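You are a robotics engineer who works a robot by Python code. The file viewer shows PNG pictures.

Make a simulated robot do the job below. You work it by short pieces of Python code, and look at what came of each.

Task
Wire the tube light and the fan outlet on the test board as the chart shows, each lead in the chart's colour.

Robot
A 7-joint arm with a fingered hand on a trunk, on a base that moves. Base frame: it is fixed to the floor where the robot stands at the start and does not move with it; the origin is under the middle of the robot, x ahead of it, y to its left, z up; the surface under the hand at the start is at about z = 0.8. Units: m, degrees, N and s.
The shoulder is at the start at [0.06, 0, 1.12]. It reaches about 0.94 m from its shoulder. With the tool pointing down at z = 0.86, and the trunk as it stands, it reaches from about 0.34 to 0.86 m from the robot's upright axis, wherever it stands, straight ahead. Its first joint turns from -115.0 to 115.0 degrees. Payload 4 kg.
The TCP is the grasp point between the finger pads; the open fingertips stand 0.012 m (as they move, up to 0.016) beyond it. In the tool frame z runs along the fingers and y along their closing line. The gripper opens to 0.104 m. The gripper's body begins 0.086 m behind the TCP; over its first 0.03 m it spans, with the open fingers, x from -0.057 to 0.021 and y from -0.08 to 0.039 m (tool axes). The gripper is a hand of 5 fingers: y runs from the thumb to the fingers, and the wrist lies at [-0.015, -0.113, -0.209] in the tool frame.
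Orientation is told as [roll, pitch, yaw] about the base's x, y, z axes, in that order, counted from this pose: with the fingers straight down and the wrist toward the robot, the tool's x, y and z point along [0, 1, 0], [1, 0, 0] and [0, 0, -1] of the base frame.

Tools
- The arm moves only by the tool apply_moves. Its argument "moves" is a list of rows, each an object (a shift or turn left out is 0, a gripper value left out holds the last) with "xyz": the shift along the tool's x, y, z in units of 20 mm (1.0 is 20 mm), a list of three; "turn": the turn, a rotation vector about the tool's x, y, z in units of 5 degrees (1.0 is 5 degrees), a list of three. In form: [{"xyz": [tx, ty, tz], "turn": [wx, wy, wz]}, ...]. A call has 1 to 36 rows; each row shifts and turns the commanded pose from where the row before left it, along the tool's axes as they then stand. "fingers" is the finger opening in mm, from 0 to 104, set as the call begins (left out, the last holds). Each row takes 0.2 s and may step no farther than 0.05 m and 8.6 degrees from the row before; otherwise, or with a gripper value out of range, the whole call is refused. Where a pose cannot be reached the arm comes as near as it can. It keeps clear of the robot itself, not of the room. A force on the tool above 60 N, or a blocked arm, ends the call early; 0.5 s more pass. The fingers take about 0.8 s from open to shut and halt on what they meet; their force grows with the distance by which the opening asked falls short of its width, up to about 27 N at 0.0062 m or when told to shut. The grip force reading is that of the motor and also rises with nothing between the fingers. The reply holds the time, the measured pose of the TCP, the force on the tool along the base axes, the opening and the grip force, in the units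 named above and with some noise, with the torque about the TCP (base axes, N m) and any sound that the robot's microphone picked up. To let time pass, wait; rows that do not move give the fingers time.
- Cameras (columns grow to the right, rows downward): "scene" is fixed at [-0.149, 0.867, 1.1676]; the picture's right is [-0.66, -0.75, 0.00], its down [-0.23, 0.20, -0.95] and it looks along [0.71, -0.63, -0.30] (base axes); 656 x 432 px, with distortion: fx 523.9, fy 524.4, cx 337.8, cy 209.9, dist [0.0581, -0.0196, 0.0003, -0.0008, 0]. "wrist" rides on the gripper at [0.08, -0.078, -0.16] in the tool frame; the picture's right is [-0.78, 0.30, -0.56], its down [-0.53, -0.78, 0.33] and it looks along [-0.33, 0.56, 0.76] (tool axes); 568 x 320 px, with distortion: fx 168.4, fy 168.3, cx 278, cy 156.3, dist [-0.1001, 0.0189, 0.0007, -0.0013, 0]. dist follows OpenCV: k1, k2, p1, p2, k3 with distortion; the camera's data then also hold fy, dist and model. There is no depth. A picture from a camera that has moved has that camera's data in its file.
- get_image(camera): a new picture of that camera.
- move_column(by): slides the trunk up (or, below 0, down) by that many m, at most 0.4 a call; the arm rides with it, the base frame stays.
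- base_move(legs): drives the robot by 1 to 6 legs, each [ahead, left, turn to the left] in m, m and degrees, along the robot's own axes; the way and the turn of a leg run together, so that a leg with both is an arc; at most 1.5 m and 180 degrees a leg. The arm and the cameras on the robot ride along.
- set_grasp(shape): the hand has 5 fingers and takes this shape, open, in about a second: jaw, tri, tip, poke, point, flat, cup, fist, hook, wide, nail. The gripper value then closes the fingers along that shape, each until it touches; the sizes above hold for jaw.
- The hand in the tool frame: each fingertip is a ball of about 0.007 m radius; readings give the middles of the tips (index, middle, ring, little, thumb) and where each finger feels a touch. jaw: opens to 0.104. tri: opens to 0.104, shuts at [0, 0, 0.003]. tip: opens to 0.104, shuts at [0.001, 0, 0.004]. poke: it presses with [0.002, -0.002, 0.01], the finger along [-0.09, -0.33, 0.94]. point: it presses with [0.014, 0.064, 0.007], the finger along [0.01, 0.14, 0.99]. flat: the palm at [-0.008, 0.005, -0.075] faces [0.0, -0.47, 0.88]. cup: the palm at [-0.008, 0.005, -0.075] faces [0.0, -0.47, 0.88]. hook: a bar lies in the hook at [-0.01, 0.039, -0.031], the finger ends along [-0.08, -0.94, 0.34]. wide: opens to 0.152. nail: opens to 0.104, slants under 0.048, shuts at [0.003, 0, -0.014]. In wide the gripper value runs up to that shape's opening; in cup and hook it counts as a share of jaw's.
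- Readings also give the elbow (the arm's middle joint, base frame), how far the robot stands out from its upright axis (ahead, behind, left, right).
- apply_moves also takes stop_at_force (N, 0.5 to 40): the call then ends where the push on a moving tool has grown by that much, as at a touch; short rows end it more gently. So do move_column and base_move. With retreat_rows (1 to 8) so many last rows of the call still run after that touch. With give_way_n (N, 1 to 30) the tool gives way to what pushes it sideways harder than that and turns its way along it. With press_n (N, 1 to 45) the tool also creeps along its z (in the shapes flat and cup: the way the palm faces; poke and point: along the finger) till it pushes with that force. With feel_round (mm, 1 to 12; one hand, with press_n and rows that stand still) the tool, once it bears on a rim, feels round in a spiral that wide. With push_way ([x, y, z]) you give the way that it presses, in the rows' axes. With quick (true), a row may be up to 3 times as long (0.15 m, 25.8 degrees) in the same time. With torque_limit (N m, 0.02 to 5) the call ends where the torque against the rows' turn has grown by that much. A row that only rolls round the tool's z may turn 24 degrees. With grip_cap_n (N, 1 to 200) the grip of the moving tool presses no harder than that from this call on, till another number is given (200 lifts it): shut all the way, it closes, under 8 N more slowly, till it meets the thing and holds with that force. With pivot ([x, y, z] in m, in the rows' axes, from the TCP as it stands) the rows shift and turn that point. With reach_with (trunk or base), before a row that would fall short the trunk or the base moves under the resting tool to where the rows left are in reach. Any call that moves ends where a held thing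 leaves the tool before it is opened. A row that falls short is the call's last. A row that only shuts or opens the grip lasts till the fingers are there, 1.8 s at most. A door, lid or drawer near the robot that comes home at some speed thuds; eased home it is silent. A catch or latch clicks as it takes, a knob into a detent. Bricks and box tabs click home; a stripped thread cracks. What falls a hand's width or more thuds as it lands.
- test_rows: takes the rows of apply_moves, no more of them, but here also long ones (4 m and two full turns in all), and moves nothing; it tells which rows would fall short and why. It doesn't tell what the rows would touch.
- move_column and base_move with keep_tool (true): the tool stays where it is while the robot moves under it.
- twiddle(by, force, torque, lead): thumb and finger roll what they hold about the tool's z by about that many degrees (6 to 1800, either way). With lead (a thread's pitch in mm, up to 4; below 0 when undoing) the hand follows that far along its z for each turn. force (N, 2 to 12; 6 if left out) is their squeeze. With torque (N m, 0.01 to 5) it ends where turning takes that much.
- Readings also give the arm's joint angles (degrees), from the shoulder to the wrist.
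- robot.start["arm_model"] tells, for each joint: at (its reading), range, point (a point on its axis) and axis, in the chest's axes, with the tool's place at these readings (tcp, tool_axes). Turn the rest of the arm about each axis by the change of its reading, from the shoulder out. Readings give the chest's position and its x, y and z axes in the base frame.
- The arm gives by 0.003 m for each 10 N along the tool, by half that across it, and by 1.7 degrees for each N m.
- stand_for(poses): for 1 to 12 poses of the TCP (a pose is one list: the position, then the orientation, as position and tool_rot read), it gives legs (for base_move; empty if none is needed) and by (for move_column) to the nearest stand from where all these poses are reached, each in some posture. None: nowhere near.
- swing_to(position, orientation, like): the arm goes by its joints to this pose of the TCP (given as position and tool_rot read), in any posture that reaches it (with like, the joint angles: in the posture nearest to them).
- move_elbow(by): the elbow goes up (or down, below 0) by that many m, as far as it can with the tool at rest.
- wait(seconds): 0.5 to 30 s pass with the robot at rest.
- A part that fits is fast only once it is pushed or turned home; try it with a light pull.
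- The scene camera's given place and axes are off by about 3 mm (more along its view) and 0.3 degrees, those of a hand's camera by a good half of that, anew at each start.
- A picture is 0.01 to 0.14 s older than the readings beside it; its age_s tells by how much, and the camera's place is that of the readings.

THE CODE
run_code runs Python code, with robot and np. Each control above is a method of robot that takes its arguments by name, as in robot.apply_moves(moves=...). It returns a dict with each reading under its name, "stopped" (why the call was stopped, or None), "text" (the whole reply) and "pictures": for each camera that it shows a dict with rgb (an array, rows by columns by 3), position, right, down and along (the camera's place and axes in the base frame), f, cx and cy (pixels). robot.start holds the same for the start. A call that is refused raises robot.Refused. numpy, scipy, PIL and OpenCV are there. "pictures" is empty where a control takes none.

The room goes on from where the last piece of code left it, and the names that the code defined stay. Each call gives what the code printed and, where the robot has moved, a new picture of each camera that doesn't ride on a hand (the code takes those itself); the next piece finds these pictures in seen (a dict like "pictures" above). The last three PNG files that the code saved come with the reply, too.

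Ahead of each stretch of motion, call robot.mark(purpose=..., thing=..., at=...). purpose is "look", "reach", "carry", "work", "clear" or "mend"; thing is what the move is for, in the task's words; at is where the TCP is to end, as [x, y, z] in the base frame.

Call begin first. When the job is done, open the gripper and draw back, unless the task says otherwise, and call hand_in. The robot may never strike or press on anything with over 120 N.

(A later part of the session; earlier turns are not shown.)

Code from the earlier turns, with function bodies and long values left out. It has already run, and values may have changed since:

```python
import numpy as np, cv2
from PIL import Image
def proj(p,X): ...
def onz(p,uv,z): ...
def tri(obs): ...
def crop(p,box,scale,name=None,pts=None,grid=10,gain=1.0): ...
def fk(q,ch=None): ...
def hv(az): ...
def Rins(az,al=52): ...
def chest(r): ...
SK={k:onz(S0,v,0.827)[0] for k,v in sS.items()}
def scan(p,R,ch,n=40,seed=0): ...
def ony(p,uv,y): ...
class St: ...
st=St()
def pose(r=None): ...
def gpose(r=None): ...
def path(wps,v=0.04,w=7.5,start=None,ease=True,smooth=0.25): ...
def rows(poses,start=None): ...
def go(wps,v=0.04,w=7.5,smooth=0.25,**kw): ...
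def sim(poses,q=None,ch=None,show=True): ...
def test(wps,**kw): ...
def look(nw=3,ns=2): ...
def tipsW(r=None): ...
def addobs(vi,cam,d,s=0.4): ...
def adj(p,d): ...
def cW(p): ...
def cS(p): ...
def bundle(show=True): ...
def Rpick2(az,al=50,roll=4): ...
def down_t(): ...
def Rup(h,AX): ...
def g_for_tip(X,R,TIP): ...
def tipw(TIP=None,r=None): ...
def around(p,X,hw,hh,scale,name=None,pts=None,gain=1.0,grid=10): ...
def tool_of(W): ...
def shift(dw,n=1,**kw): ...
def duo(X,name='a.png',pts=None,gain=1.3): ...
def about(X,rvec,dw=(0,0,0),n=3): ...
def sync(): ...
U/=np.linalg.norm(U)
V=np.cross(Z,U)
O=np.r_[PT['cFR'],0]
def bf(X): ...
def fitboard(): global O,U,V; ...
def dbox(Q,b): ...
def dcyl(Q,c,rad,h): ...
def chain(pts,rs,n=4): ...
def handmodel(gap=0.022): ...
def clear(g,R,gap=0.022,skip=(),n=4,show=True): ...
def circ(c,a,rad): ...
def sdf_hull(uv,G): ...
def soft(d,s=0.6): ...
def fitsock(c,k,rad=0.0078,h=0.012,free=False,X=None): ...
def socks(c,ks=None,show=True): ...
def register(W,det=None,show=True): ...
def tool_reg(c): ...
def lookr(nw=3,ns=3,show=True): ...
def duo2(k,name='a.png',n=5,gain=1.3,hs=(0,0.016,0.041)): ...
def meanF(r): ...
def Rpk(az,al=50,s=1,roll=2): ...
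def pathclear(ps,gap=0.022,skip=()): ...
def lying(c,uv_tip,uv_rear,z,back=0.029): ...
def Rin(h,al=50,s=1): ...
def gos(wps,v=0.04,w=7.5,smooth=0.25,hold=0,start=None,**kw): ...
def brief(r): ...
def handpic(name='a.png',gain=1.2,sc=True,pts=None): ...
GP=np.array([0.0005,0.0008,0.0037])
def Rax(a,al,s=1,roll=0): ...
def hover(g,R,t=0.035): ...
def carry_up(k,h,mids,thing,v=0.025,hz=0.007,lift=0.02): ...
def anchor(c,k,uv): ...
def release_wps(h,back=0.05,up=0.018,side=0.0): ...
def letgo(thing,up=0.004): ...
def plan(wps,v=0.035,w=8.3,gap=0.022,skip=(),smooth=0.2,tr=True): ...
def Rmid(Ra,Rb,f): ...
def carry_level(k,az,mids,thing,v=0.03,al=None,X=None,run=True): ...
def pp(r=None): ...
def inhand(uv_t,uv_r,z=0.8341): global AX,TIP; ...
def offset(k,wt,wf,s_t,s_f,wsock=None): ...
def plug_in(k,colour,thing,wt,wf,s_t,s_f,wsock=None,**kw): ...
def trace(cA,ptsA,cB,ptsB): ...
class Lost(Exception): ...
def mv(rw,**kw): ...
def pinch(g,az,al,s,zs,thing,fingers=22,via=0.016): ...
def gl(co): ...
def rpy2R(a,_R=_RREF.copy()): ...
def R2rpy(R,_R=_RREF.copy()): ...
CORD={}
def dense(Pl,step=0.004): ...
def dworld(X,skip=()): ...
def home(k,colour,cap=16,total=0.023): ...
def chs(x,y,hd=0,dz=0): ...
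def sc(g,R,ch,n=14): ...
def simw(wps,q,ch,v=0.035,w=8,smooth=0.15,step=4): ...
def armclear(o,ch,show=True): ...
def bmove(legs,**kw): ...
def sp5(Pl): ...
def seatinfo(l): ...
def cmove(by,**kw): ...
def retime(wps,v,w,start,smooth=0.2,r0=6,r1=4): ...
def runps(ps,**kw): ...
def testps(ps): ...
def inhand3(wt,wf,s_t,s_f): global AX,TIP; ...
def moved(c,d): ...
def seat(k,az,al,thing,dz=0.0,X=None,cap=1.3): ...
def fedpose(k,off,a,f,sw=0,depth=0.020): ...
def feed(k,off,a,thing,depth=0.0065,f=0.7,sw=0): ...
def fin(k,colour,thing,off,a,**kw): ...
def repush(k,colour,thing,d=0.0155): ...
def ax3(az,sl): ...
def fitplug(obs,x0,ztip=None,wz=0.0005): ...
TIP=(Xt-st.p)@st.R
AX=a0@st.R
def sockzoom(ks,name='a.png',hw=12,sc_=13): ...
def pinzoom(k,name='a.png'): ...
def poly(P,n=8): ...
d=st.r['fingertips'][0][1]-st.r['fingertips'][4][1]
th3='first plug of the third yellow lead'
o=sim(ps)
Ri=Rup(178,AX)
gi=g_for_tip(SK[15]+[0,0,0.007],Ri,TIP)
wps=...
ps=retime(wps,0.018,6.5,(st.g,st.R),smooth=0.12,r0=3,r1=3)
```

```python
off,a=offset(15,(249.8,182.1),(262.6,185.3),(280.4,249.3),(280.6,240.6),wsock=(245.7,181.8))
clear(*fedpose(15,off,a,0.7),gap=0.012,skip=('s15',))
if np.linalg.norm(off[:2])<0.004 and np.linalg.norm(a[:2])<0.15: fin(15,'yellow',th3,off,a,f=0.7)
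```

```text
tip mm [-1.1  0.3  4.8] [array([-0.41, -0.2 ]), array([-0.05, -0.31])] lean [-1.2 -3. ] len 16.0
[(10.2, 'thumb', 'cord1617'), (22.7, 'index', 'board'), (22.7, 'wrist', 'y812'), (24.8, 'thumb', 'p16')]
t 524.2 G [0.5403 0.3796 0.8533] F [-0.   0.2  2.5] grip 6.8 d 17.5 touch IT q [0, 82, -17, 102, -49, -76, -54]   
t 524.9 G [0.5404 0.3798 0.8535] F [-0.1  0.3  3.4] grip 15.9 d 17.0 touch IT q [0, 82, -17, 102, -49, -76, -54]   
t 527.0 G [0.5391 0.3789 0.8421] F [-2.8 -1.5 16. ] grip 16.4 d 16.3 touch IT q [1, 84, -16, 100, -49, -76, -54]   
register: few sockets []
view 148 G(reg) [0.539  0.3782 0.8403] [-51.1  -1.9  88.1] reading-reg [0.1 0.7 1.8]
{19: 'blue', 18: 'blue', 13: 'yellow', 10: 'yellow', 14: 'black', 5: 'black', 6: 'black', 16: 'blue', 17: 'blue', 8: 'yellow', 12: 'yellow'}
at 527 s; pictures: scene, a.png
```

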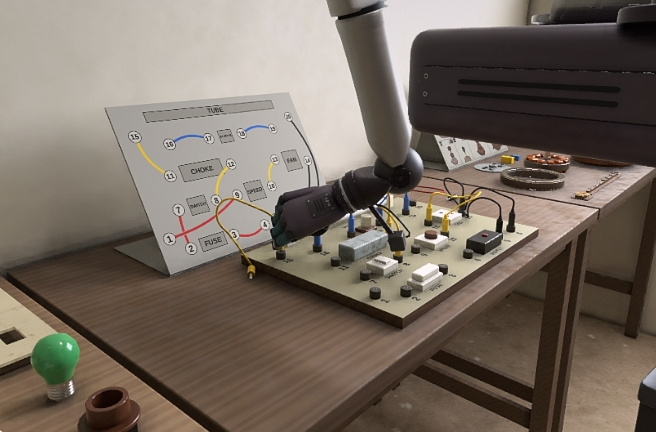

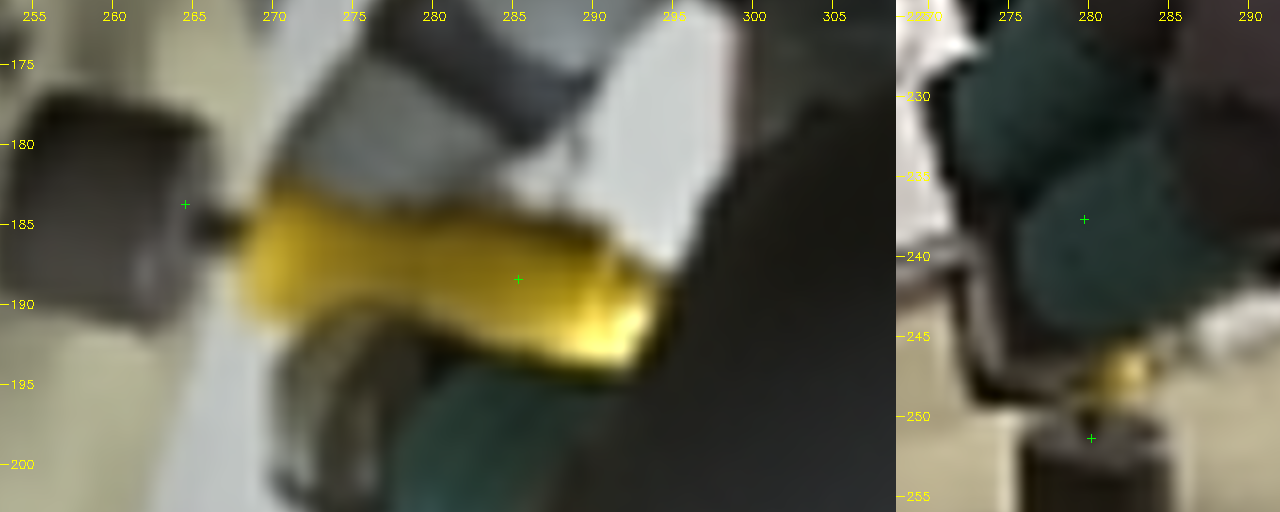

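```python
def regrip(k,thing,hz=0.0255,fingers=18):
    robot.mark(purpose='mend',thing=thing+', grip it higher',at=[float(SK[k][0]),float(SK[k][1]),0.858])
    mv(shift([0,0,0.005],1)+[{'xyz':[0,0,0]}],fingers=fingers)
    lookr(3,2)
    gos([(SK[k]+[0,0,hz],st.R)],v=0.008,hold=1)
    duo2(k,hs=(0,0.007,0.032),gain=1.1,n=3)
regrip(15,th3,0.0245)
```

```text
t 528.0 G [0.5388 0.3794 0.842 ] F [ 0.3  0.  -0.3] grip 0.1 d 34.2  q [0, 84, -16, 100, -49, -76, -54]   
register: few sockets []
view 149 G(reg) [0.5407 0.3803 0.8403] [-50.8  -1.6  88.1] reading-reg [-1.9 -0.9  1.7]
t 529.4 G [0.5367 0.3781 0.8544] F [-0.4 -0.8  0.5] grip 0.0 d 33.2  q [0, 82, -17, 103, -49, -76, -54]   
register: few sockets []
view 150 G(reg) [0.5372 0.3801 0.8524] [-50.9  -1.5  88.1] reading-reg [-0.5 -2.   2. ]
at 529 s; pictures: scene, a.png
```

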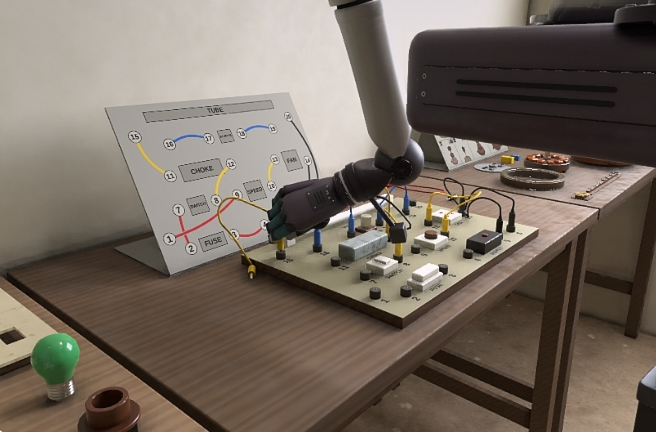

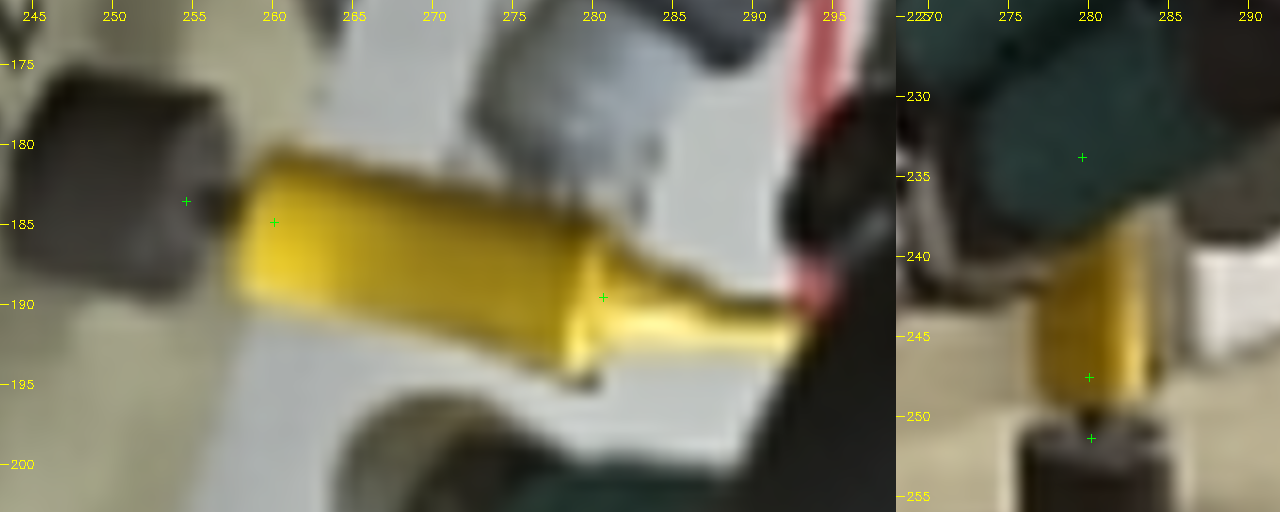

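```python
repush(15,'yellow',th3,0.013)
a=crop(st.s,(200,170,320,300),6.5,None,grid=10,gain=1.1); b=crop(st.c,(200,40,400,220),845/180,None,grid=20,gain=1.2)
Image.fromarray(np.hstack([a[:840],b[:840]])).save('b.png')
```

```text
t 530.8 G [0.5365 0.3796 0.8559] F [-0.2  0.9  0.6] grip 15.5 d 20.3 touch IT q [0, 82, -17, 103, -49, -76, -54]   
t 533.1 G [0.5354 0.3795 0.8465] F [-2.6  0.9 15.2] grip 16.2 d 20.4 touch IT q [0, 84, -16, 101, -49, -76, -55] heard: snap  
register: few sockets [11]
reg n 1 rot [ 0.03 -0.03  0.02] mm [-1.  -0.7 -0.1] med res 0.22
view 151 G(reg) [0.5342 0.3802 0.844 ] [-51.3  -1.7  88.1] reading-reg [ 1.2 -0.7  2.5]
{19: 'blue', 18: 'blue', 13: 'yellow', 10: 'yellow', 14: 'black', 5: 'black', 6: 'black', 16: 'blue', 17: 'blue', 8: 'yellow', 12: 'yellow', 15: 'yellow'}
at 533 s; pictures: scene, a.png, b.png
```

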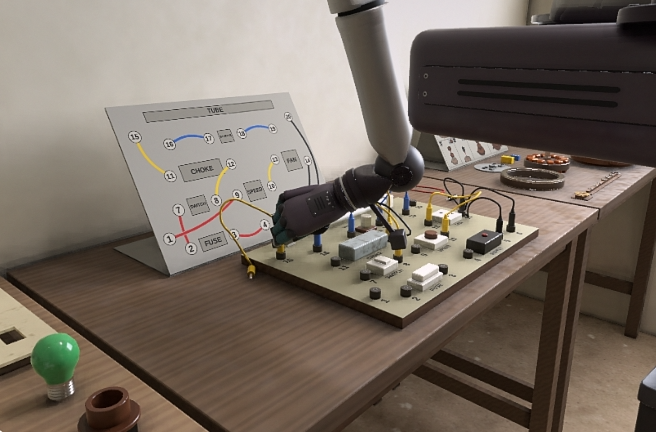

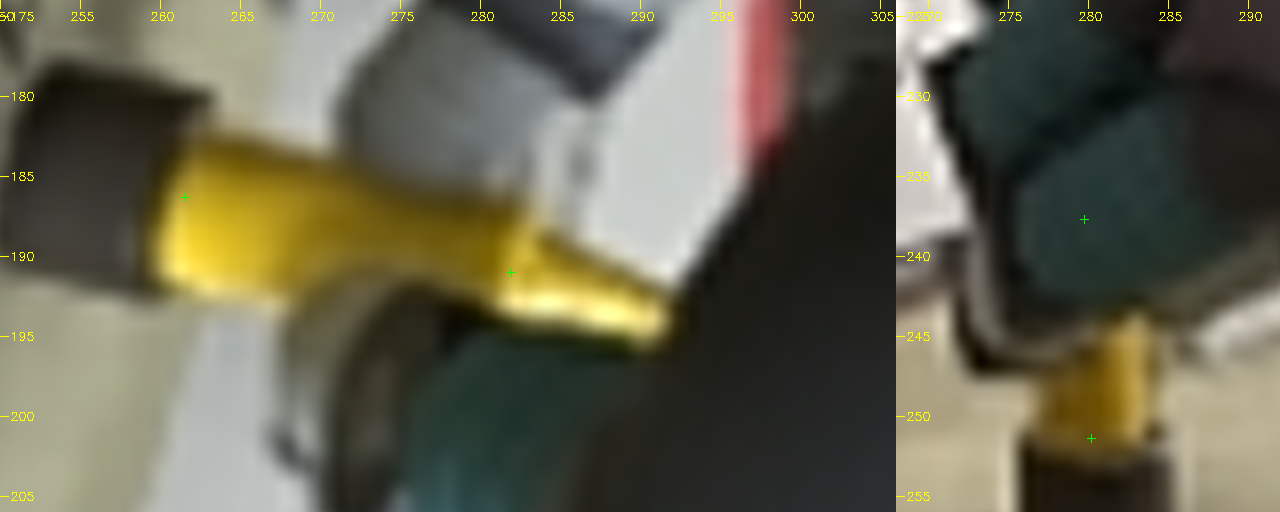

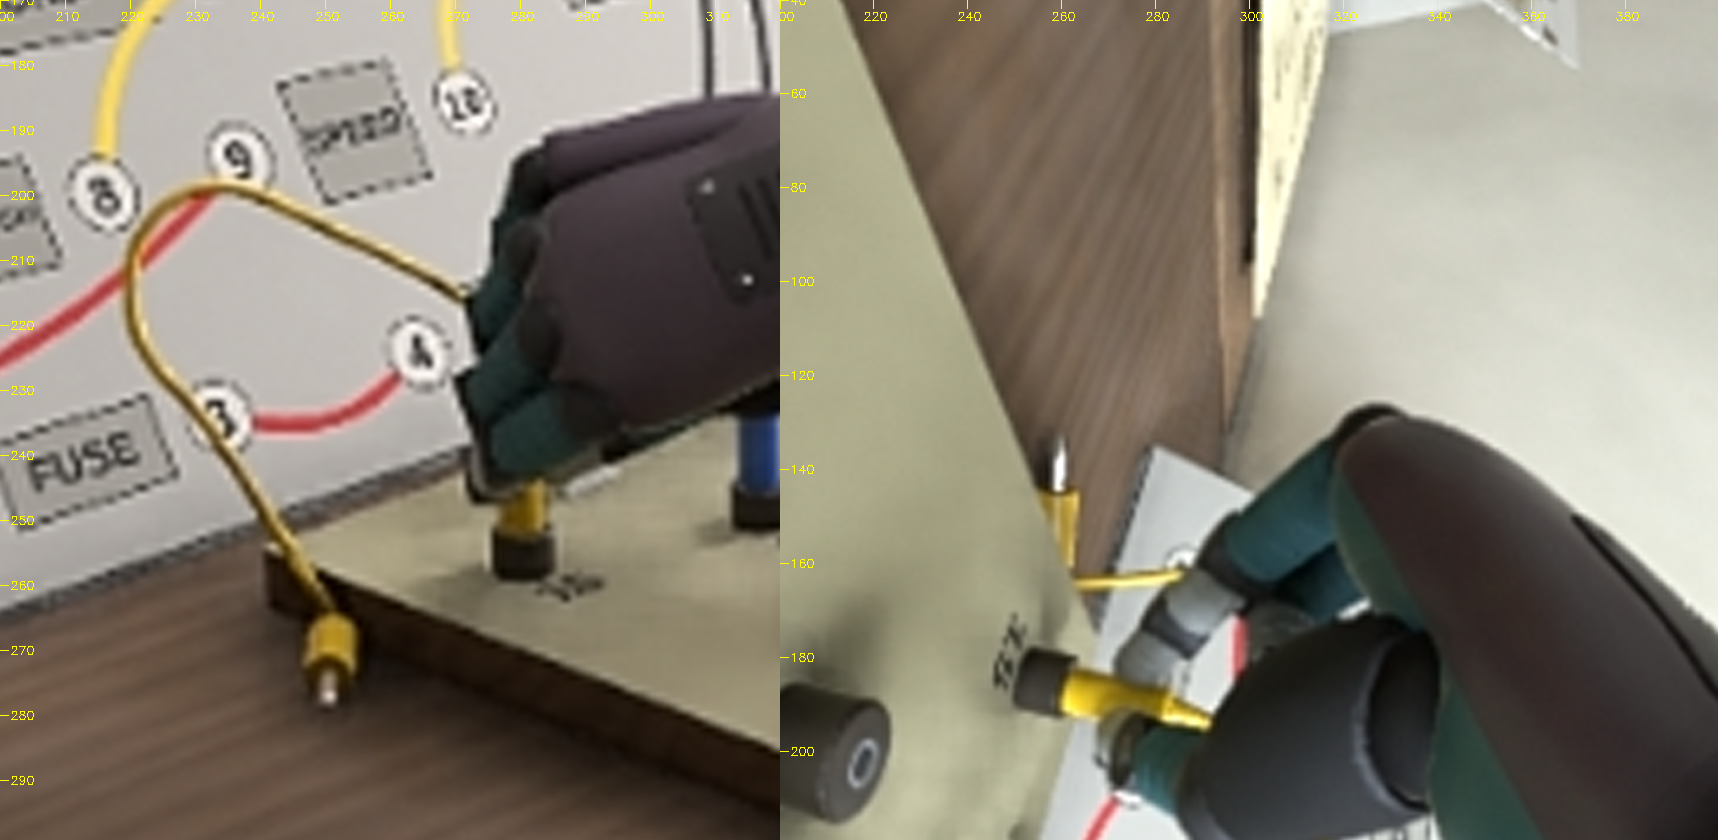

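```python
tipX,aX=fitplug([(st.c,(259.2,133),0),(st.c,(259.5,145),0.016),(st.s,(250.4,278.3),0),(st.s,(250.6,273.2),0.016),(st.s,(250.8,266.5),0.041)],[0.5,0.46,0.8055,140,0])
g=tipX-aX*0.0305; print(g, onz(st.s,[(250.4,278.3),(250.8,266.5)],0.8055))
print('board coords',(g-O)@U,(g-O)@V)
print(tri([(st.c,(285,162.5)),(st.s,(233,238))]))
v=st.views[147]; a=crop(cS(v['S']),(200,170,320,300),6.5,None,grid=10,gain=1.1); b=crop(v['c'],(200,40,400,220),845/180,None,grid=20,gain=1.2)
Image.fromarray(np.hstack([a[:840],b[:840]])).save('b.png')
```

```text
tip [0.5249 0.4492 0.8036] az 146.1 slope 4.7 sd [0.4 0.3 0.3 1.  0.9] res [ 0.2  0.5  0.1 -0.4  0.   0.1  0.   0.4  0.1 -0.1]
[0.5501 0.4323 0.8061] [[0.5216 0.4513 0.8055]
 [0.5612 0.425  0.8055]]
board coords 0.2941659254924961 0.49519645290729225
(array([0.5825, 0.4437, 0.8471]), [array([4.57, 2.57]), array([0.2 , 4.94])])
at 533 s; pictures: b.png
```

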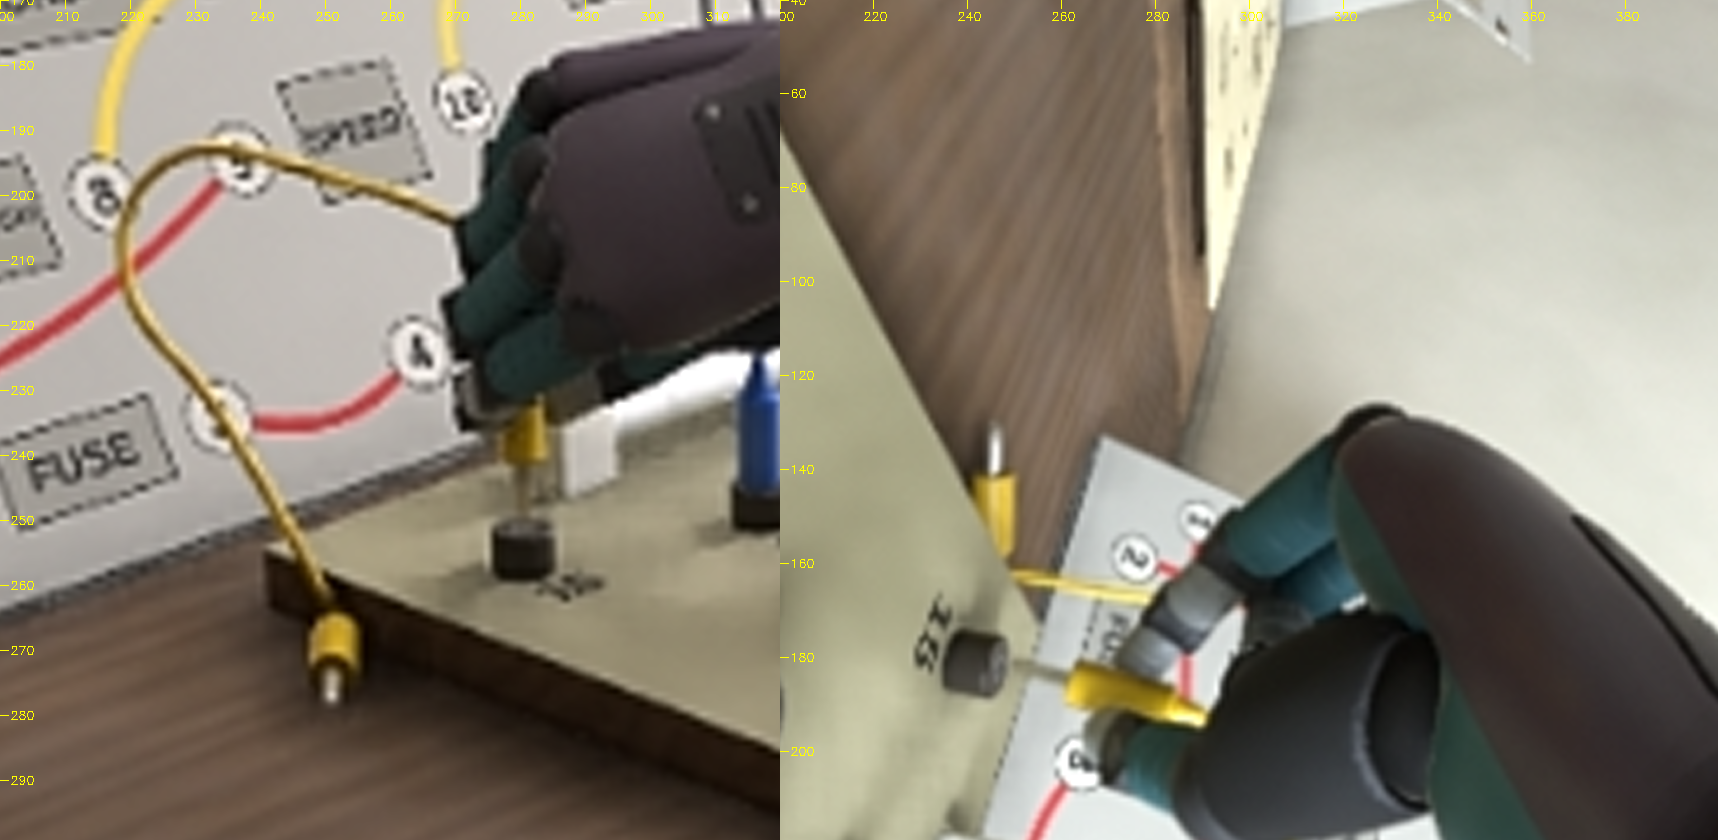

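```python
CORD['y15']=poly([(0.567,0.421,0.806),(0.578,0.435,0.84),(0.588,0.455,0.875),(0.585,0.455,0.905),(0.575,0.435,0.912),(0.545,0.39,0.88),(0.5375,0.38,0.863)])
print(np.round(proj(st.s,CORD['y15'][::8])))
for az_ in (146,138,130):
  for al_ in (114,122):
    for back in (0.0305,0.027):
        g=tipX-aX*back; R_=Rpk(az_,al_); gg=np.r_[g[:2],0.8082]+R_[:,1]*0.001*[1,1,0]
        print(az_,al_,back,clear(gg,R_,0.018,show=False)[:4])
for az_ in (100,115,130,145,160):
    print('seat7',az_,clear(SK[7]+[0,0,0.0056],Rpk(az_,52),0.008,skip=('s7','y15'),show=False)[:4],sc(SK[7]+[0,0,0.0056],Rpk(az_,52),chest(st.r),n=3)[:2])
```

```text
[[251. 265.]
 [239. 246.]
 [225. 228.]
 [224. 211.]
 [238. 206.]
 [272. 223.]]
146 114 0.0305 [(-2.7, 'curl', 'y15'), (0.3, 'palm', 'y15'), (1.5, 'thumb', 'board'), (10.8, 'index', 'table')]
146 114 0.027 [(-1.6, 'curl', 'y15'), (1.9, 'thumb', 'board'), (3.7, 'palm', 'y15'), (10.8, 'index', 'table')]
146 122 0.0305 [(0.6, 'thumb', 'board'), (2.3, 'curl', 'y15'), (9.8, 'index', 'table'), (14.2, 'palm', 'y15')]
146 122 0.027 [(1.4, 'thumb', 'board'), (5.2, 'curl', 'y15'), (9.8, 'index', 'table'), (16.2, 'thumb', 'table')]
138 114 0.0305 [(-4.3, 'curl', 'y15'), (-2.2, 'palm', 'y15'), (2.2, 'thumb', 'board'), (10.8, 'index', 'table')]
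138 114 0.027 [(-1.3, 'curl', 'y15'), (1.2, 'palm', 'y15'), (3.3, 'thumb', 'board'), (10.8, 'index', 'table')]
138 122 0.0305 [(1.0, 'curl', 'y15'), (2.0, 'thumb', 'board'), (9.8, 'index', 'table'), (11.3, 'palm', 'y15')]
138 122 0.027 [(3.2, 'curl', 'y15'), (3.4, 'thumb', 'board'), (9.8, 'index', 'table'), (14.7, 'palm', 'y15')]
130 114 0.0305 [(-5.5, 'curl', 'y15'), (-4.6, 'palm', 'y15'), (3.9, 'thumb', 'board'), (10.8, 'index', 'table')]
130 114 0.027 [(-3.1, 'curl', 'y15'), (-1.2, 'palm', 'y15'), (5.4, 'thumb', 'board'), (10.8, 'index', 'table')]
130 122 0.0305 [(-0.8, 'curl', 'y15'), (4.3, 'thumb', 'board'), (8.2, 'palm', 'y15'), (9.8, 'index', 'table')]
130 122 0.027 [(2.4, 'curl', 'y15'), (6.1, 'thumb', 'board'), (9.8, 'index', 'table'), (11.6, 'palm', 'y15')]
seat7 100 [(-9.4, 'palm', 'y812'), (2.0, 'curl', 'switch'), (4.3, 'palm', 'p8'), (6.5, 'curl', 'p8')] [[82, 96, 39, 106, 2, 10, -73], [9, 88, -27, 106, 116, 79, -124]]
seat7 115 [(-6.2, 'palm', 'y812'), (2.2, 'curl', 'choke'), (2.7, 'curl', 'switch'), (6.2, 'thumb', 'switch')] [[72, 92, 37, 98, 0, 24, -74], [8, 87, -29, 98, 103, 79, -124]]
seat7 130 [(-7.4, 'curl', 'choke'), (-5.1, 'palm', 'y812'), (5.1, 'thumb', 'switch'), (5.8, 'curl', 'switch')] [[64, 91, 36, 91, -3, 36, -75], [7, 87, -29, 91, 90, 79, -124]]
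seat7 145 [(-6.5, 'palm', 'y812'), (-4.9, 'curl', 'choke'), (0.5, 'wrist', 'y812'), (4.9, 'thumb', 'switch')] [[56, 91, 35, 84, -7, 47, -78], [5, 88, -29, 84, 79, 80, -124]]
seat7 160 [(-14.0, 'wrist', 'y812'), (-12.7, 'palm', 'y812'), (1.8, 'curl', 'choke'), (4.9, 'thumb', 'switch')] [[49, 91, 35, 78, -11, 57, -81], [3, 89, -29, 78, 69, 81, -125]]
at 533 s; pictures: none, as the robot has not moved
```

```python
sv=cS(st.views[142]['S'])
P=onz(sv,[(311,349.5),(285,341.5),(265,333),(255,329),(245,328.5),(236,332),(232,338),(234,344),(245,349),(265,354),(285,358.5),(297,361)],0.802)
print('cord',np.linalg.norm(np.diff(P,axis=0),axis=1).sum())
print(np.linalg.norm(SK[1]+[0.0205,0,0.006]-SK[15]-[0,0,0.035]))
for az_ in (146,138,130):
    for back in (0.0305,0.028):
        g=tipX-aX*back; R_=Rpk(az_,120); gg=np.r_[g[:2],0.8082]+R_[:,1]*0.001*[1,1,0]
        t_=gg+R_@(np.array([0,-0.0168,0.003])-GP); print(az_,back,'thumb tip V gap mm',round(((t_-O)@V-0.48-0.007)*1000,1))
print(proj(st.s,[O+U*0.34+V*0.48+[0,0,0.816],O+U*0.25+V*0.48+[0,0,0.816],O+U*0.25+V*0.48+[0,0,0.80]]))
Rh=Rpk(136,120); gh=hover(g,Rh,0.04)+[0,0,0.008]
g0=st.g+[0,0,0.004]
wps=[(g0+hv(178)*0.02+[0,0,0.016],st.R),(np.array([0.495,0.41,0.868]),Rmid(st.R,Rh,0.5)),(gh,Rh)]
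ps=retime(wps,0.02,7,(g0,st.R),smooth=0.08,r0=2,r1=2); o=sim(ps); pathclear(ps[2:],0.018); print(gh); testps(ps)
```

```text
cord 0.2413744954309147
0.19201444459970132
146 0.0305 thumb tip V gap mm -4.3
146 0.028 thumb tip V gap mm -2.6
138 0.0305 thumb tip V gap mm -2.7
138 0.028 thumb tip V gap mm -1.0
130 0.0305 thumb tip V gap mm -0.8
130 0.028 thumb tip V gap mm 0.8
[[240.0845 254.4014]
 [275.2527 268.1013]
 [275.5774 277.0365]]
sim n 10 end [ -9.  74.   3. 108.   2. -47. -49.   0.] min [ -9.  74. -16. 103. -49. -77. -57.   0.] max [  1.  83.   3. 116.   2. -47. -49.   0.]
path clearance [(17.6, 'tips', 'p15', 0), (23.8, 'tips', 'p15', 1), (29.8, 'curl', 'y15', 7)]
[0.5171 0.4462 0.8359]
every row is in reach
at 533 s; pictures: scene
```

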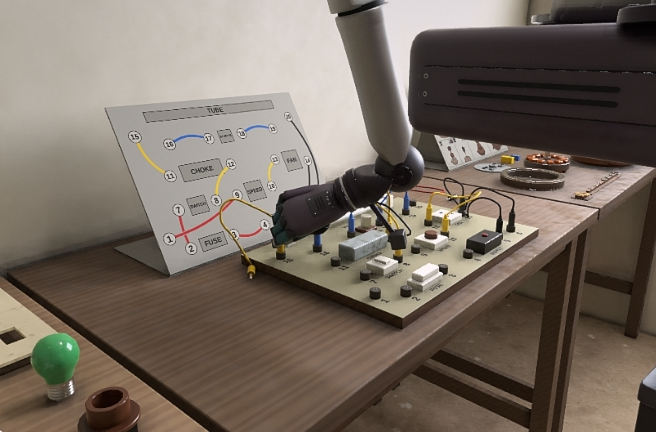

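```python
th4='second plug of the third yellow lead'
robot.mark(purpose='clear',thing=th3,at=[float(x) for x in g0])
mv(shift([0,0,0.005],1),fingers=18); st.g=g0
robot.mark(purpose='reach',thing=th4,at=[float(x) for x in g])
runps(ps); lookr(4,3)
E=np.array([O+U*u+V*0.48+[0,0,z] for u in (0.26,0.28,0.30,0.32,0.34) for z in (0.7995,0.816)])
a=around(st.c,g,45,32,12,gain=1.3,pts=E); crop(st.s,(200,170,320,300),6,'b.png',grid=10,gain=1.1); Image.fromarray(a).save('a.png')
```

```text
t 534.8 G [0.5351 0.381  0.8468] F [ 0.3 -0.4 -0.2] grip 0.0 d 34.2  q [0, 83, -16, 102, -49, -76, -54]   
t 538.0 G [0.5178 0.4445 0.8349] F [ 0.  -0.5 -0.6] grip 0.0 d 34.2  q [-11, 74, 1, 108, 1, -46, -47]   
register: few sockets []
view 152 G(reg) [0.5186 0.446  0.8323] [-29.9   2.6  45.7] reading-reg [-0.8 -1.5  2.6]
at 538 s; pictures: scene, b.png, a.png
```

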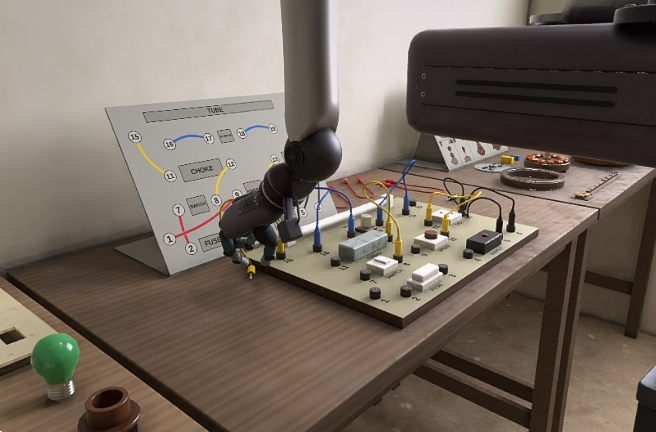

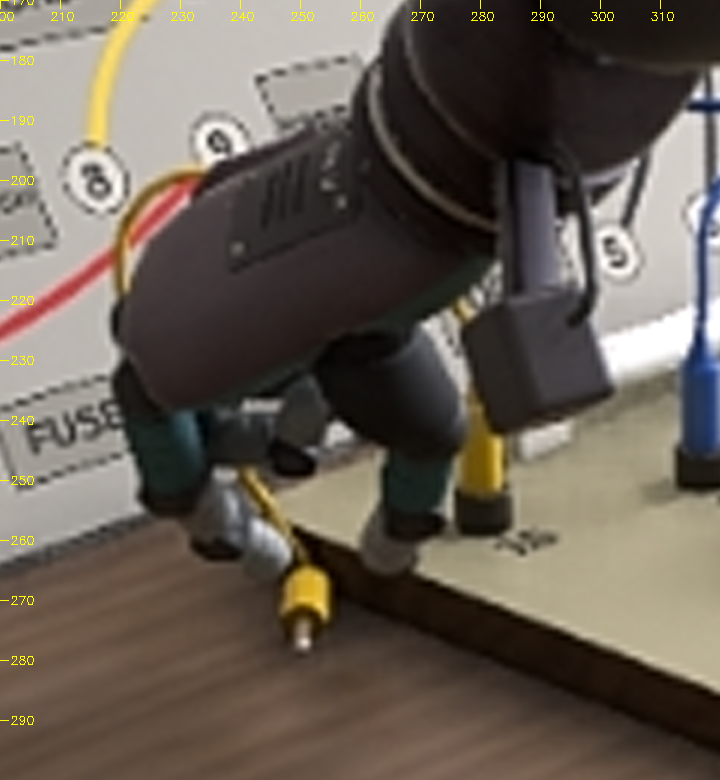

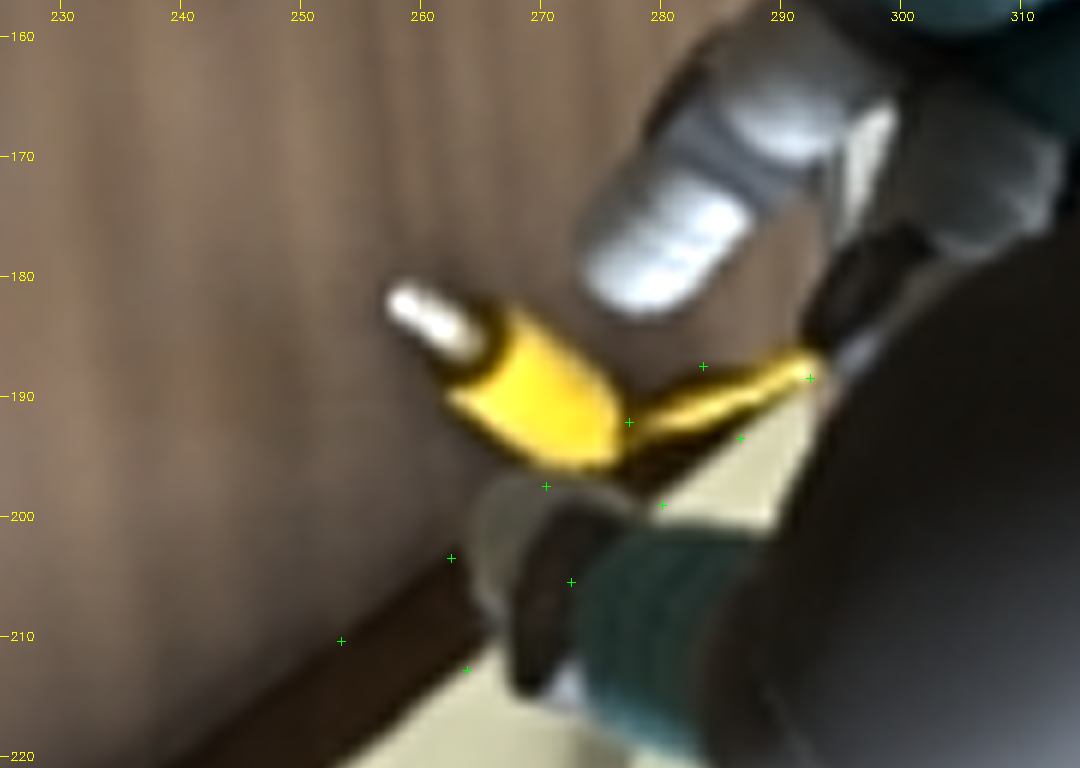

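```python
tipX,aX=fitplug([(st.c,(258.5,182),0),(st.c,(264.8,186.3),0.016),(st.c,(273,192.2),0.041),(st.s,(250.4,277.8),0),(st.s,(250.6,272.6),0.016),(st.s,(250.8,266.8),0.041)],[0.525,0.45,0.8055,140,0])
print(lying(st.c,(258.5,182),(273,192.2),0.8055,back=0.029))
print(st.r['fingertips'][0],st.r['fingertips'][4])
for az_ in (146,140,134):
    for back in (0.0305,0.028):
        g=tipX-aX*back; R_=Rpk(az_,120); gg=np.r_[g[:2],0.8082]+R_[:,1]*0.004*[1,1,0]
        t_=gg+R_@(np.array(st.r['fingertips'][4])-GP); d_=t_-g; d_-=aX*(d_@aX); print(az_,back,'thumb tip V gap mm',round(((t_-O)@V-0.48-0.007)*1000,1),'to plug',round((np.linalg.norm(d_)-0.013)*1000,1),t_[2])
```

```text
tip [0.5233 0.4498 0.8061] az 146.1 slope -0.3 sd [1.  0.5 0.8 0.6 0.7] res [-0.  -0.2  0.1 -0.1  0.7 -0.   0.2 -0.4  0.2  0.7  0.3  0.5]
az 145.4 len 38.9 pinch [0.5471 0.4334 0.8055]
(array([0.5471, 0.4334, 0.8055]), np.float64(145.36403328623064))
[-0.0001, 0.0165, 0.0042] [-0.0006, -0.0177, 0.0038]
146 0.0305 thumb tip V gap mm -2.6 to plug 1.9 0.809308755859406
146 0.028 thumb tip V gap mm -1.0 to plug 1.9 0.809308755859406
140 0.0305 thumb tip V gap mm -1.6 to plug 1.9 0.809308755859406
140 0.028 thumb tip V gap mm 0.0 to plug 1.9 0.809308755859406
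134 0.0305 thumb tip V gap mm -0.5 to plug 1.8 0.809308755859406
134 0.028 thumb tip V gap mm 1.1 to plug 1.8 0.809308755859406
at 538 s; pictures: none, as the robot has not moved
```

```python
g=tipX-aX*0.029; g[:2]+=[-0.0005,0.0003]; R_=Rpk(136,120); gg=np.r_[g[:2],0.8087]+R_[:,1]*0.0048*[1,1,0]
robot.mark(purpose='reach',thing=th4,at=[float(x) for x in gg])
gos([(gg+aX*0.012*[1,1,0]+[0,0,0.008],R_),(gg+aX*0.003*[1,1,0]+[0,0,0.001],R_),(gg,R_)],v=0.008,smooth=0.05)
r=mv([{'xyz':[0,0,0]}]*2,fingers=0,grip_cap_n=5)
st.hold=dict(al=120,s=1,az=136); lookr(4,3); handpic(gain=1.3); seatinfo(r)
```

```text
t 540.0 G [0.5514 0.4373 0.81  ] F [ 0.1  0.7 -0.3] grip 0.0 d 33.8 touch T q [-9, 78, 1, 100, -2, -44, -46]   
t 541.7 G [0.5521 0.4358 0.8116] F [ 0.1 -0.2  1.3] grip 5.2 d 19.2 touch IT q [-9, 78, 1, 100, -2, -44, -46]   
register: few sockets []
view 153 G(reg) [0.5523 0.4361 0.8109] [-30.4   1.6  45.8] reading-reg [-0.2 -0.3  0.7]
541.7 touch dz [np.float64(-1.1), np.float64(-3.9)] d 19.2 gap 0.002 F 1.29 grip 5.2 Gz 0.8116
at 542 s; pictures: scene, a.png
```

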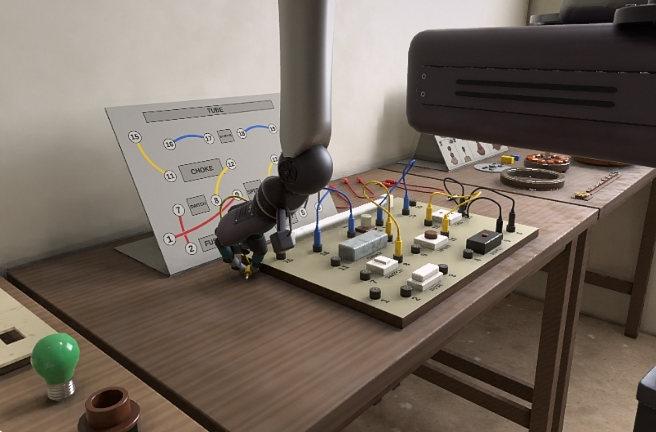

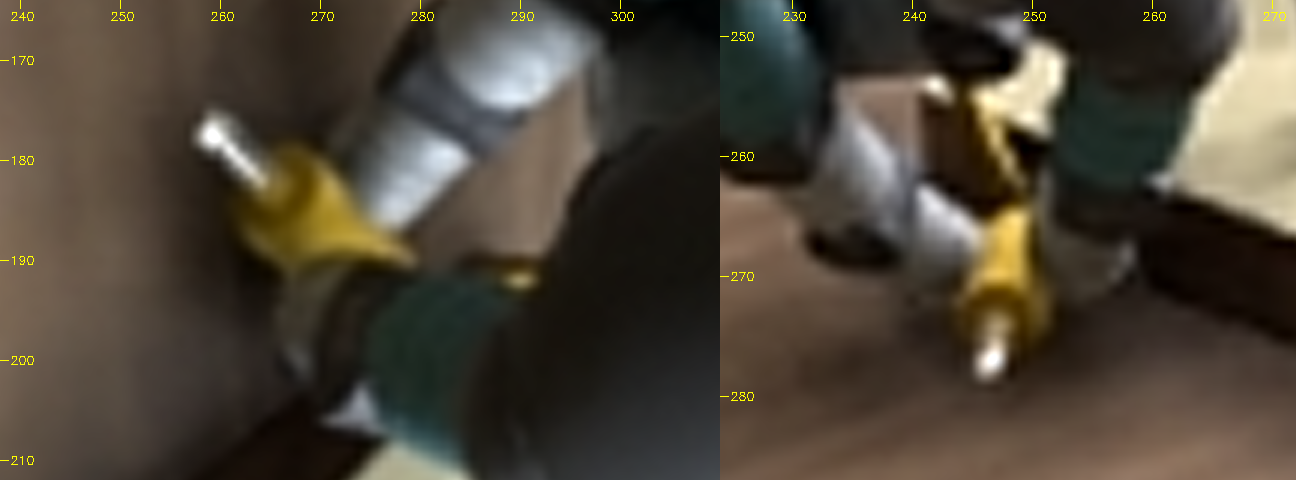

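```python
X=SK[1]; Rs=Rpk(172,120)
robot.mark(purpose='carry',thing=th4+' to socket 1 to seat it',at=[float(X[0]),float(X[1]),0.85])
gos([(st.g+[-0.003,0.002,0.012],st.R)],v=0.005); seatinfo(st.r)
d=st.r['fingertips'][0][1]-st.r['fingertips'][4][1]
if d>0.017:
    wps=[(st.g+[-0.015,0.004,0.022],st.R),(np.array([0.45,0.425,0.86]),Rpk(150,120)),(X+[0.025,0.012,0.026],Rs),(X+[0,0,0.019],Rs)]
    ps=retime(wps,0.018,6,(st.g,st.R),smooth=0.1,r0=3,r1=3); o=sim(ps); pathclear(ps[3:],0.008,skip=('y15',))
    if testps(ps): runps(ps)
lookr(3,3); handpic(); seatinfo(st.r)
```

```text
t 543.1 G [0.5479 0.4378 0.8202] F [ 0.5 -0.2  0.3] grip 3.8 d 10.4  q [-9, 76, 1, 102, -1, -44, -46]  stopped in row 4: the held thing left the tool; the commanded pose is now the measured one 
Traceback (most recent call last):
  File "code240", line 3, in <module>
    gos([(st.g+[-0.003,0.002,0.012],st.R)],v=0.005); seatinfo(st.r)
    ~~~^^^^^^^^^^^^^^^^^^^^^^^^^^^^^^^^^^^^^^^^^^^^
  File "code45", line 6, in gos
    r=mv(rw[i:i+36],**kw)
  File "code85", line 7, in mv
    st.g,st.R=gpose(); raise Lost(r['stopped'])
                       ^^^^^^^^^^^^^^^^^^^^^^^^
Lost: stopped in row 4: the held thing left the tool; the commanded pose is now the measured one
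at 544 s; pictures: scene
```

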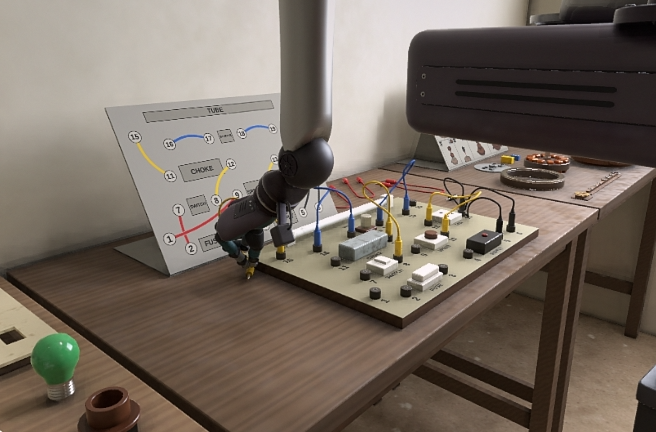

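```python
lookr(4,3); handpic(gain=1.3); print(st.r['fingertips'][0],st.r['fingertips'][4])
```

```text
register: few sockets []
view 154 G(reg) [0.5494 0.4371 0.8203] [-30.3   1.8  45.8] reading-reg [-1.5  0.7 -0.1]
[0.0002, 0.0049, 0.0045] [-0.0009, -0.0055, 0.0044]
at 549 s; pictures: a.png
```

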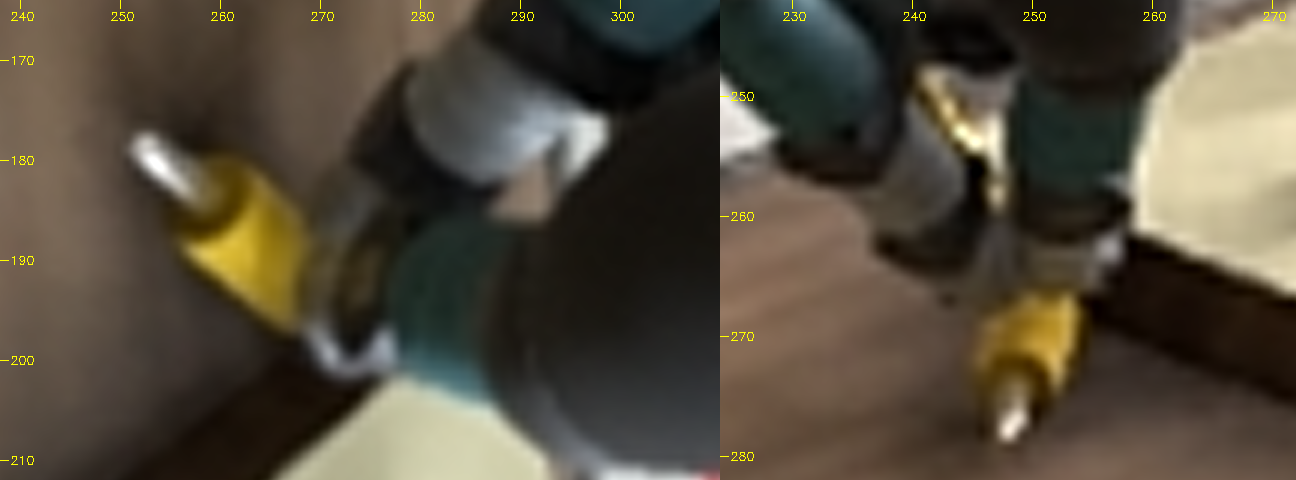

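```python
tipX,aX=fitplug([(st.c,(252.5,179),0),(st.c,(259,183.7),0.016),(st.s,(248.2,277.8),0),(st.s,(248.7,272.6),0.016),(st.s,(250.5,267.0),0.041)],[0.525,0.45,0.8055,140,0],ztip=0.8055)
for l in st.log:
    if l['t'] in (184.0,216.1,283.5,309.7,370.9,437.4,439.5,472.9,505.9,541.7,540.0):
        p_,R_=pose(l); f=np.array(l['fingertips']); W=p_+f[[0,4]]@R_.T
        print(l['t'],'Gz',round(gpose(l)[0][2],4),'tips z',np.round(W[:,2],4),'touch z',[None if l['touch'][i] is None else round((p_+R_@np.array(l['touch'][i]))[2],4) for i in (0,4)],'Fz',meanF(l)[2],'y axis z',round(R_[2,1],3),f[0],f[4])
```

```text
tip [0.5286 0.4514 0.8054] az 142.6 slope -0.6 sd [0.6 0.3 0.4 0.8 0.8] res [-0.6 -0.5  0.3  0.8 -0.3 -0.8  0.1  0.4 -0.4  0.  -0.1]
184.0 Gz 0.8091 tips z [0.808  0.8099] touch z [np.float64(0.8059), np.float64(0.8079)] Fz 0.24 y axis z -0.035 [0.0012 0.0091 0.0046] [-0.0002 -0.012   0.0031]
216.1 Gz 0.8093 tips z [0.809  0.8105] touch z [np.float64(0.8047), np.float64(0.8087)] Fz 2.54 y axis z -0.035 [0.0007 0.0088 0.0037] [ 0.0001 -0.0124  0.0028]
283.5 Gz 0.8097 tips z [0.8091 0.8099] touch z [np.float64(0.8085), np.float64(0.8084)] Fz 0.22 y axis z -0.037 [0.0006 0.0113 0.004 ] [ 0.     -0.0102  0.0038]
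309.7 Gz 0.8093 tips z [0.8076 0.8101] touch z [np.float64(0.8072), np.float64(0.8077)] Fz 2.15 y axis z -0.038 [0.0011 0.0092 0.0052] [ 0.     -0.0129  0.0033]
370.9 Gz 0.8085 tips z [0.8083 0.8096] touch z [np.float64(0.8034), np.float64(0.8085)] Fz 4.96 y axis z -0.031 [0.0009 0.0091 0.0037] [ 0.0008 -0.0127  0.003 ]
437.4 Gz 0.8093 tips z [0.8093 0.8094] touch z [np.float64(0.8075), np.float64(0.809)] Fz 0.28 y axis z -0.028 [0.0012 0.0099 0.0036] [-0.0008 -0.0102  0.0036]
439.5 Gz 0.8091 tips z [0.8077 0.8097] touch z [np.float64(0.8052), np.float64(0.8078)] Fz 7.81 y axis z -0.028 [0.0005 0.0101 0.0048] [ 0.0001 -0.0122  0.0033]
472.9 Gz 0.8283 tips z [0.8268 0.8302] touch z [np.float64(0.8213), np.float64(0.826)] Fz 6.34 y axis z -0.031 [0.0008 0.009  0.0049] [ 0.0001 -0.0128  0.0023]
505.9 Gz 0.8096 tips z [0.8089 0.8112] touch z [np.float64(0.8086), np.float64(0.808)] Fz 1.02 y axis z -0.038 [0.0006 0.0099 0.004 ] [-0.0001 -0.0106  0.0023]
540.0 Gz 0.81 tips z [0.8094 0.811 ] touch z [None, np.float64(0.813)] Fz -0.3 y axis z -0.03 [-0.0001  0.0165  0.0042] [ 0.0002 -0.0173  0.0034]
541.7 Gz 0.8116 tips z [0.809  0.8125] touch z [np.float64(0.8079), np.float64(0.8085)] Fz 1.29 y axis z -0.028 [0.0019 0.0104 0.0056] [-0.0003 -0.0088  0.0035]
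at 549 s; pictures: none, as the robot has not moved
```

```python
st.g=np.array([0.5488,0.4374,0.8197])
g=tipX-aX*0.0285; R_=Rpk(134,117,1,roll=-2); gg=np.r_[g[:2],0.8068]+R_[:,1]*0.0045*[1,1,0]
t_=gg+R_@(np.array([0,-0.0173,0.0035])-GP); print('thumb gap',((t_-O)@V-0.487)*1000); clear(gg,R_,0.018,skip=('y15',))
robot.mark(purpose='mend',thing=th4+', pinch it again',at=[float(x) for x in gg])
gos([(gg+aX*0.005*[1,1,0]+[0,0,0.014],R_)],v=0.005,hold=1,fingers=18)
gos([(gg+aX*0.003*[1,1,0]+[0,0,0.003],R_),(gg,R_)],v=0.006,smooth=0.03)
r=mv([{'xyz':[0,0,0]}]*2,fingers=0,grip_cap_n=5)
st.hold=dict(al=117,s=1,az=134); cg=st.g.copy(); lookr(4,3); handpic(gain=1.3); seatinfo(r)
p_,R_=pose(r); print(p_+np.array(r['fingertips'])[[0,4]]@R_.T)
```

```text
thumb gap 1.4849753627199092
[(2.8, 'thumb', 'board'), (10.8, 'index', 'table'), (13.7, 'thumb', 'table'), (27.8, 'thumb', 's15')]
t 550.2 G [0.5505 0.4404 0.8224] F [ 0.2 -0.5  0.7] grip 0.2 d 31.7  q [-5, 77, 3, 102, -5, -45, -43]   
t 551.5 G [0.5532 0.4368 0.8095] F [-1.7  1.1  4.9] grip 0.1 d 33.3 touch T q [-5, 79, 3, 100, -6, -45, -43]   
t 553.1 G [0.554  0.4402 0.8093] F [-0.4  0.9  4.9] grip 4.8 d 20.2 touch IT q [-5, 79, 3, 100, -6, -45, -42]   
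register: few sockets []
view 155 G(reg) [0.5546 0.4382 0.8077] [-27.2  -2.3  44.1] reading-reg [-0.6  2.   1.6]
553.1 touch dz [np.float64(-0.3), np.float64(-1.0)] d 20.2 gap 0.0 F 4.87 grip 4.8 Gz 0.8093
[[0.5579 0.4441 0.8073]
 [0.5443 0.429  0.8087]]
at 553 s; pictures: scene, a.png
```

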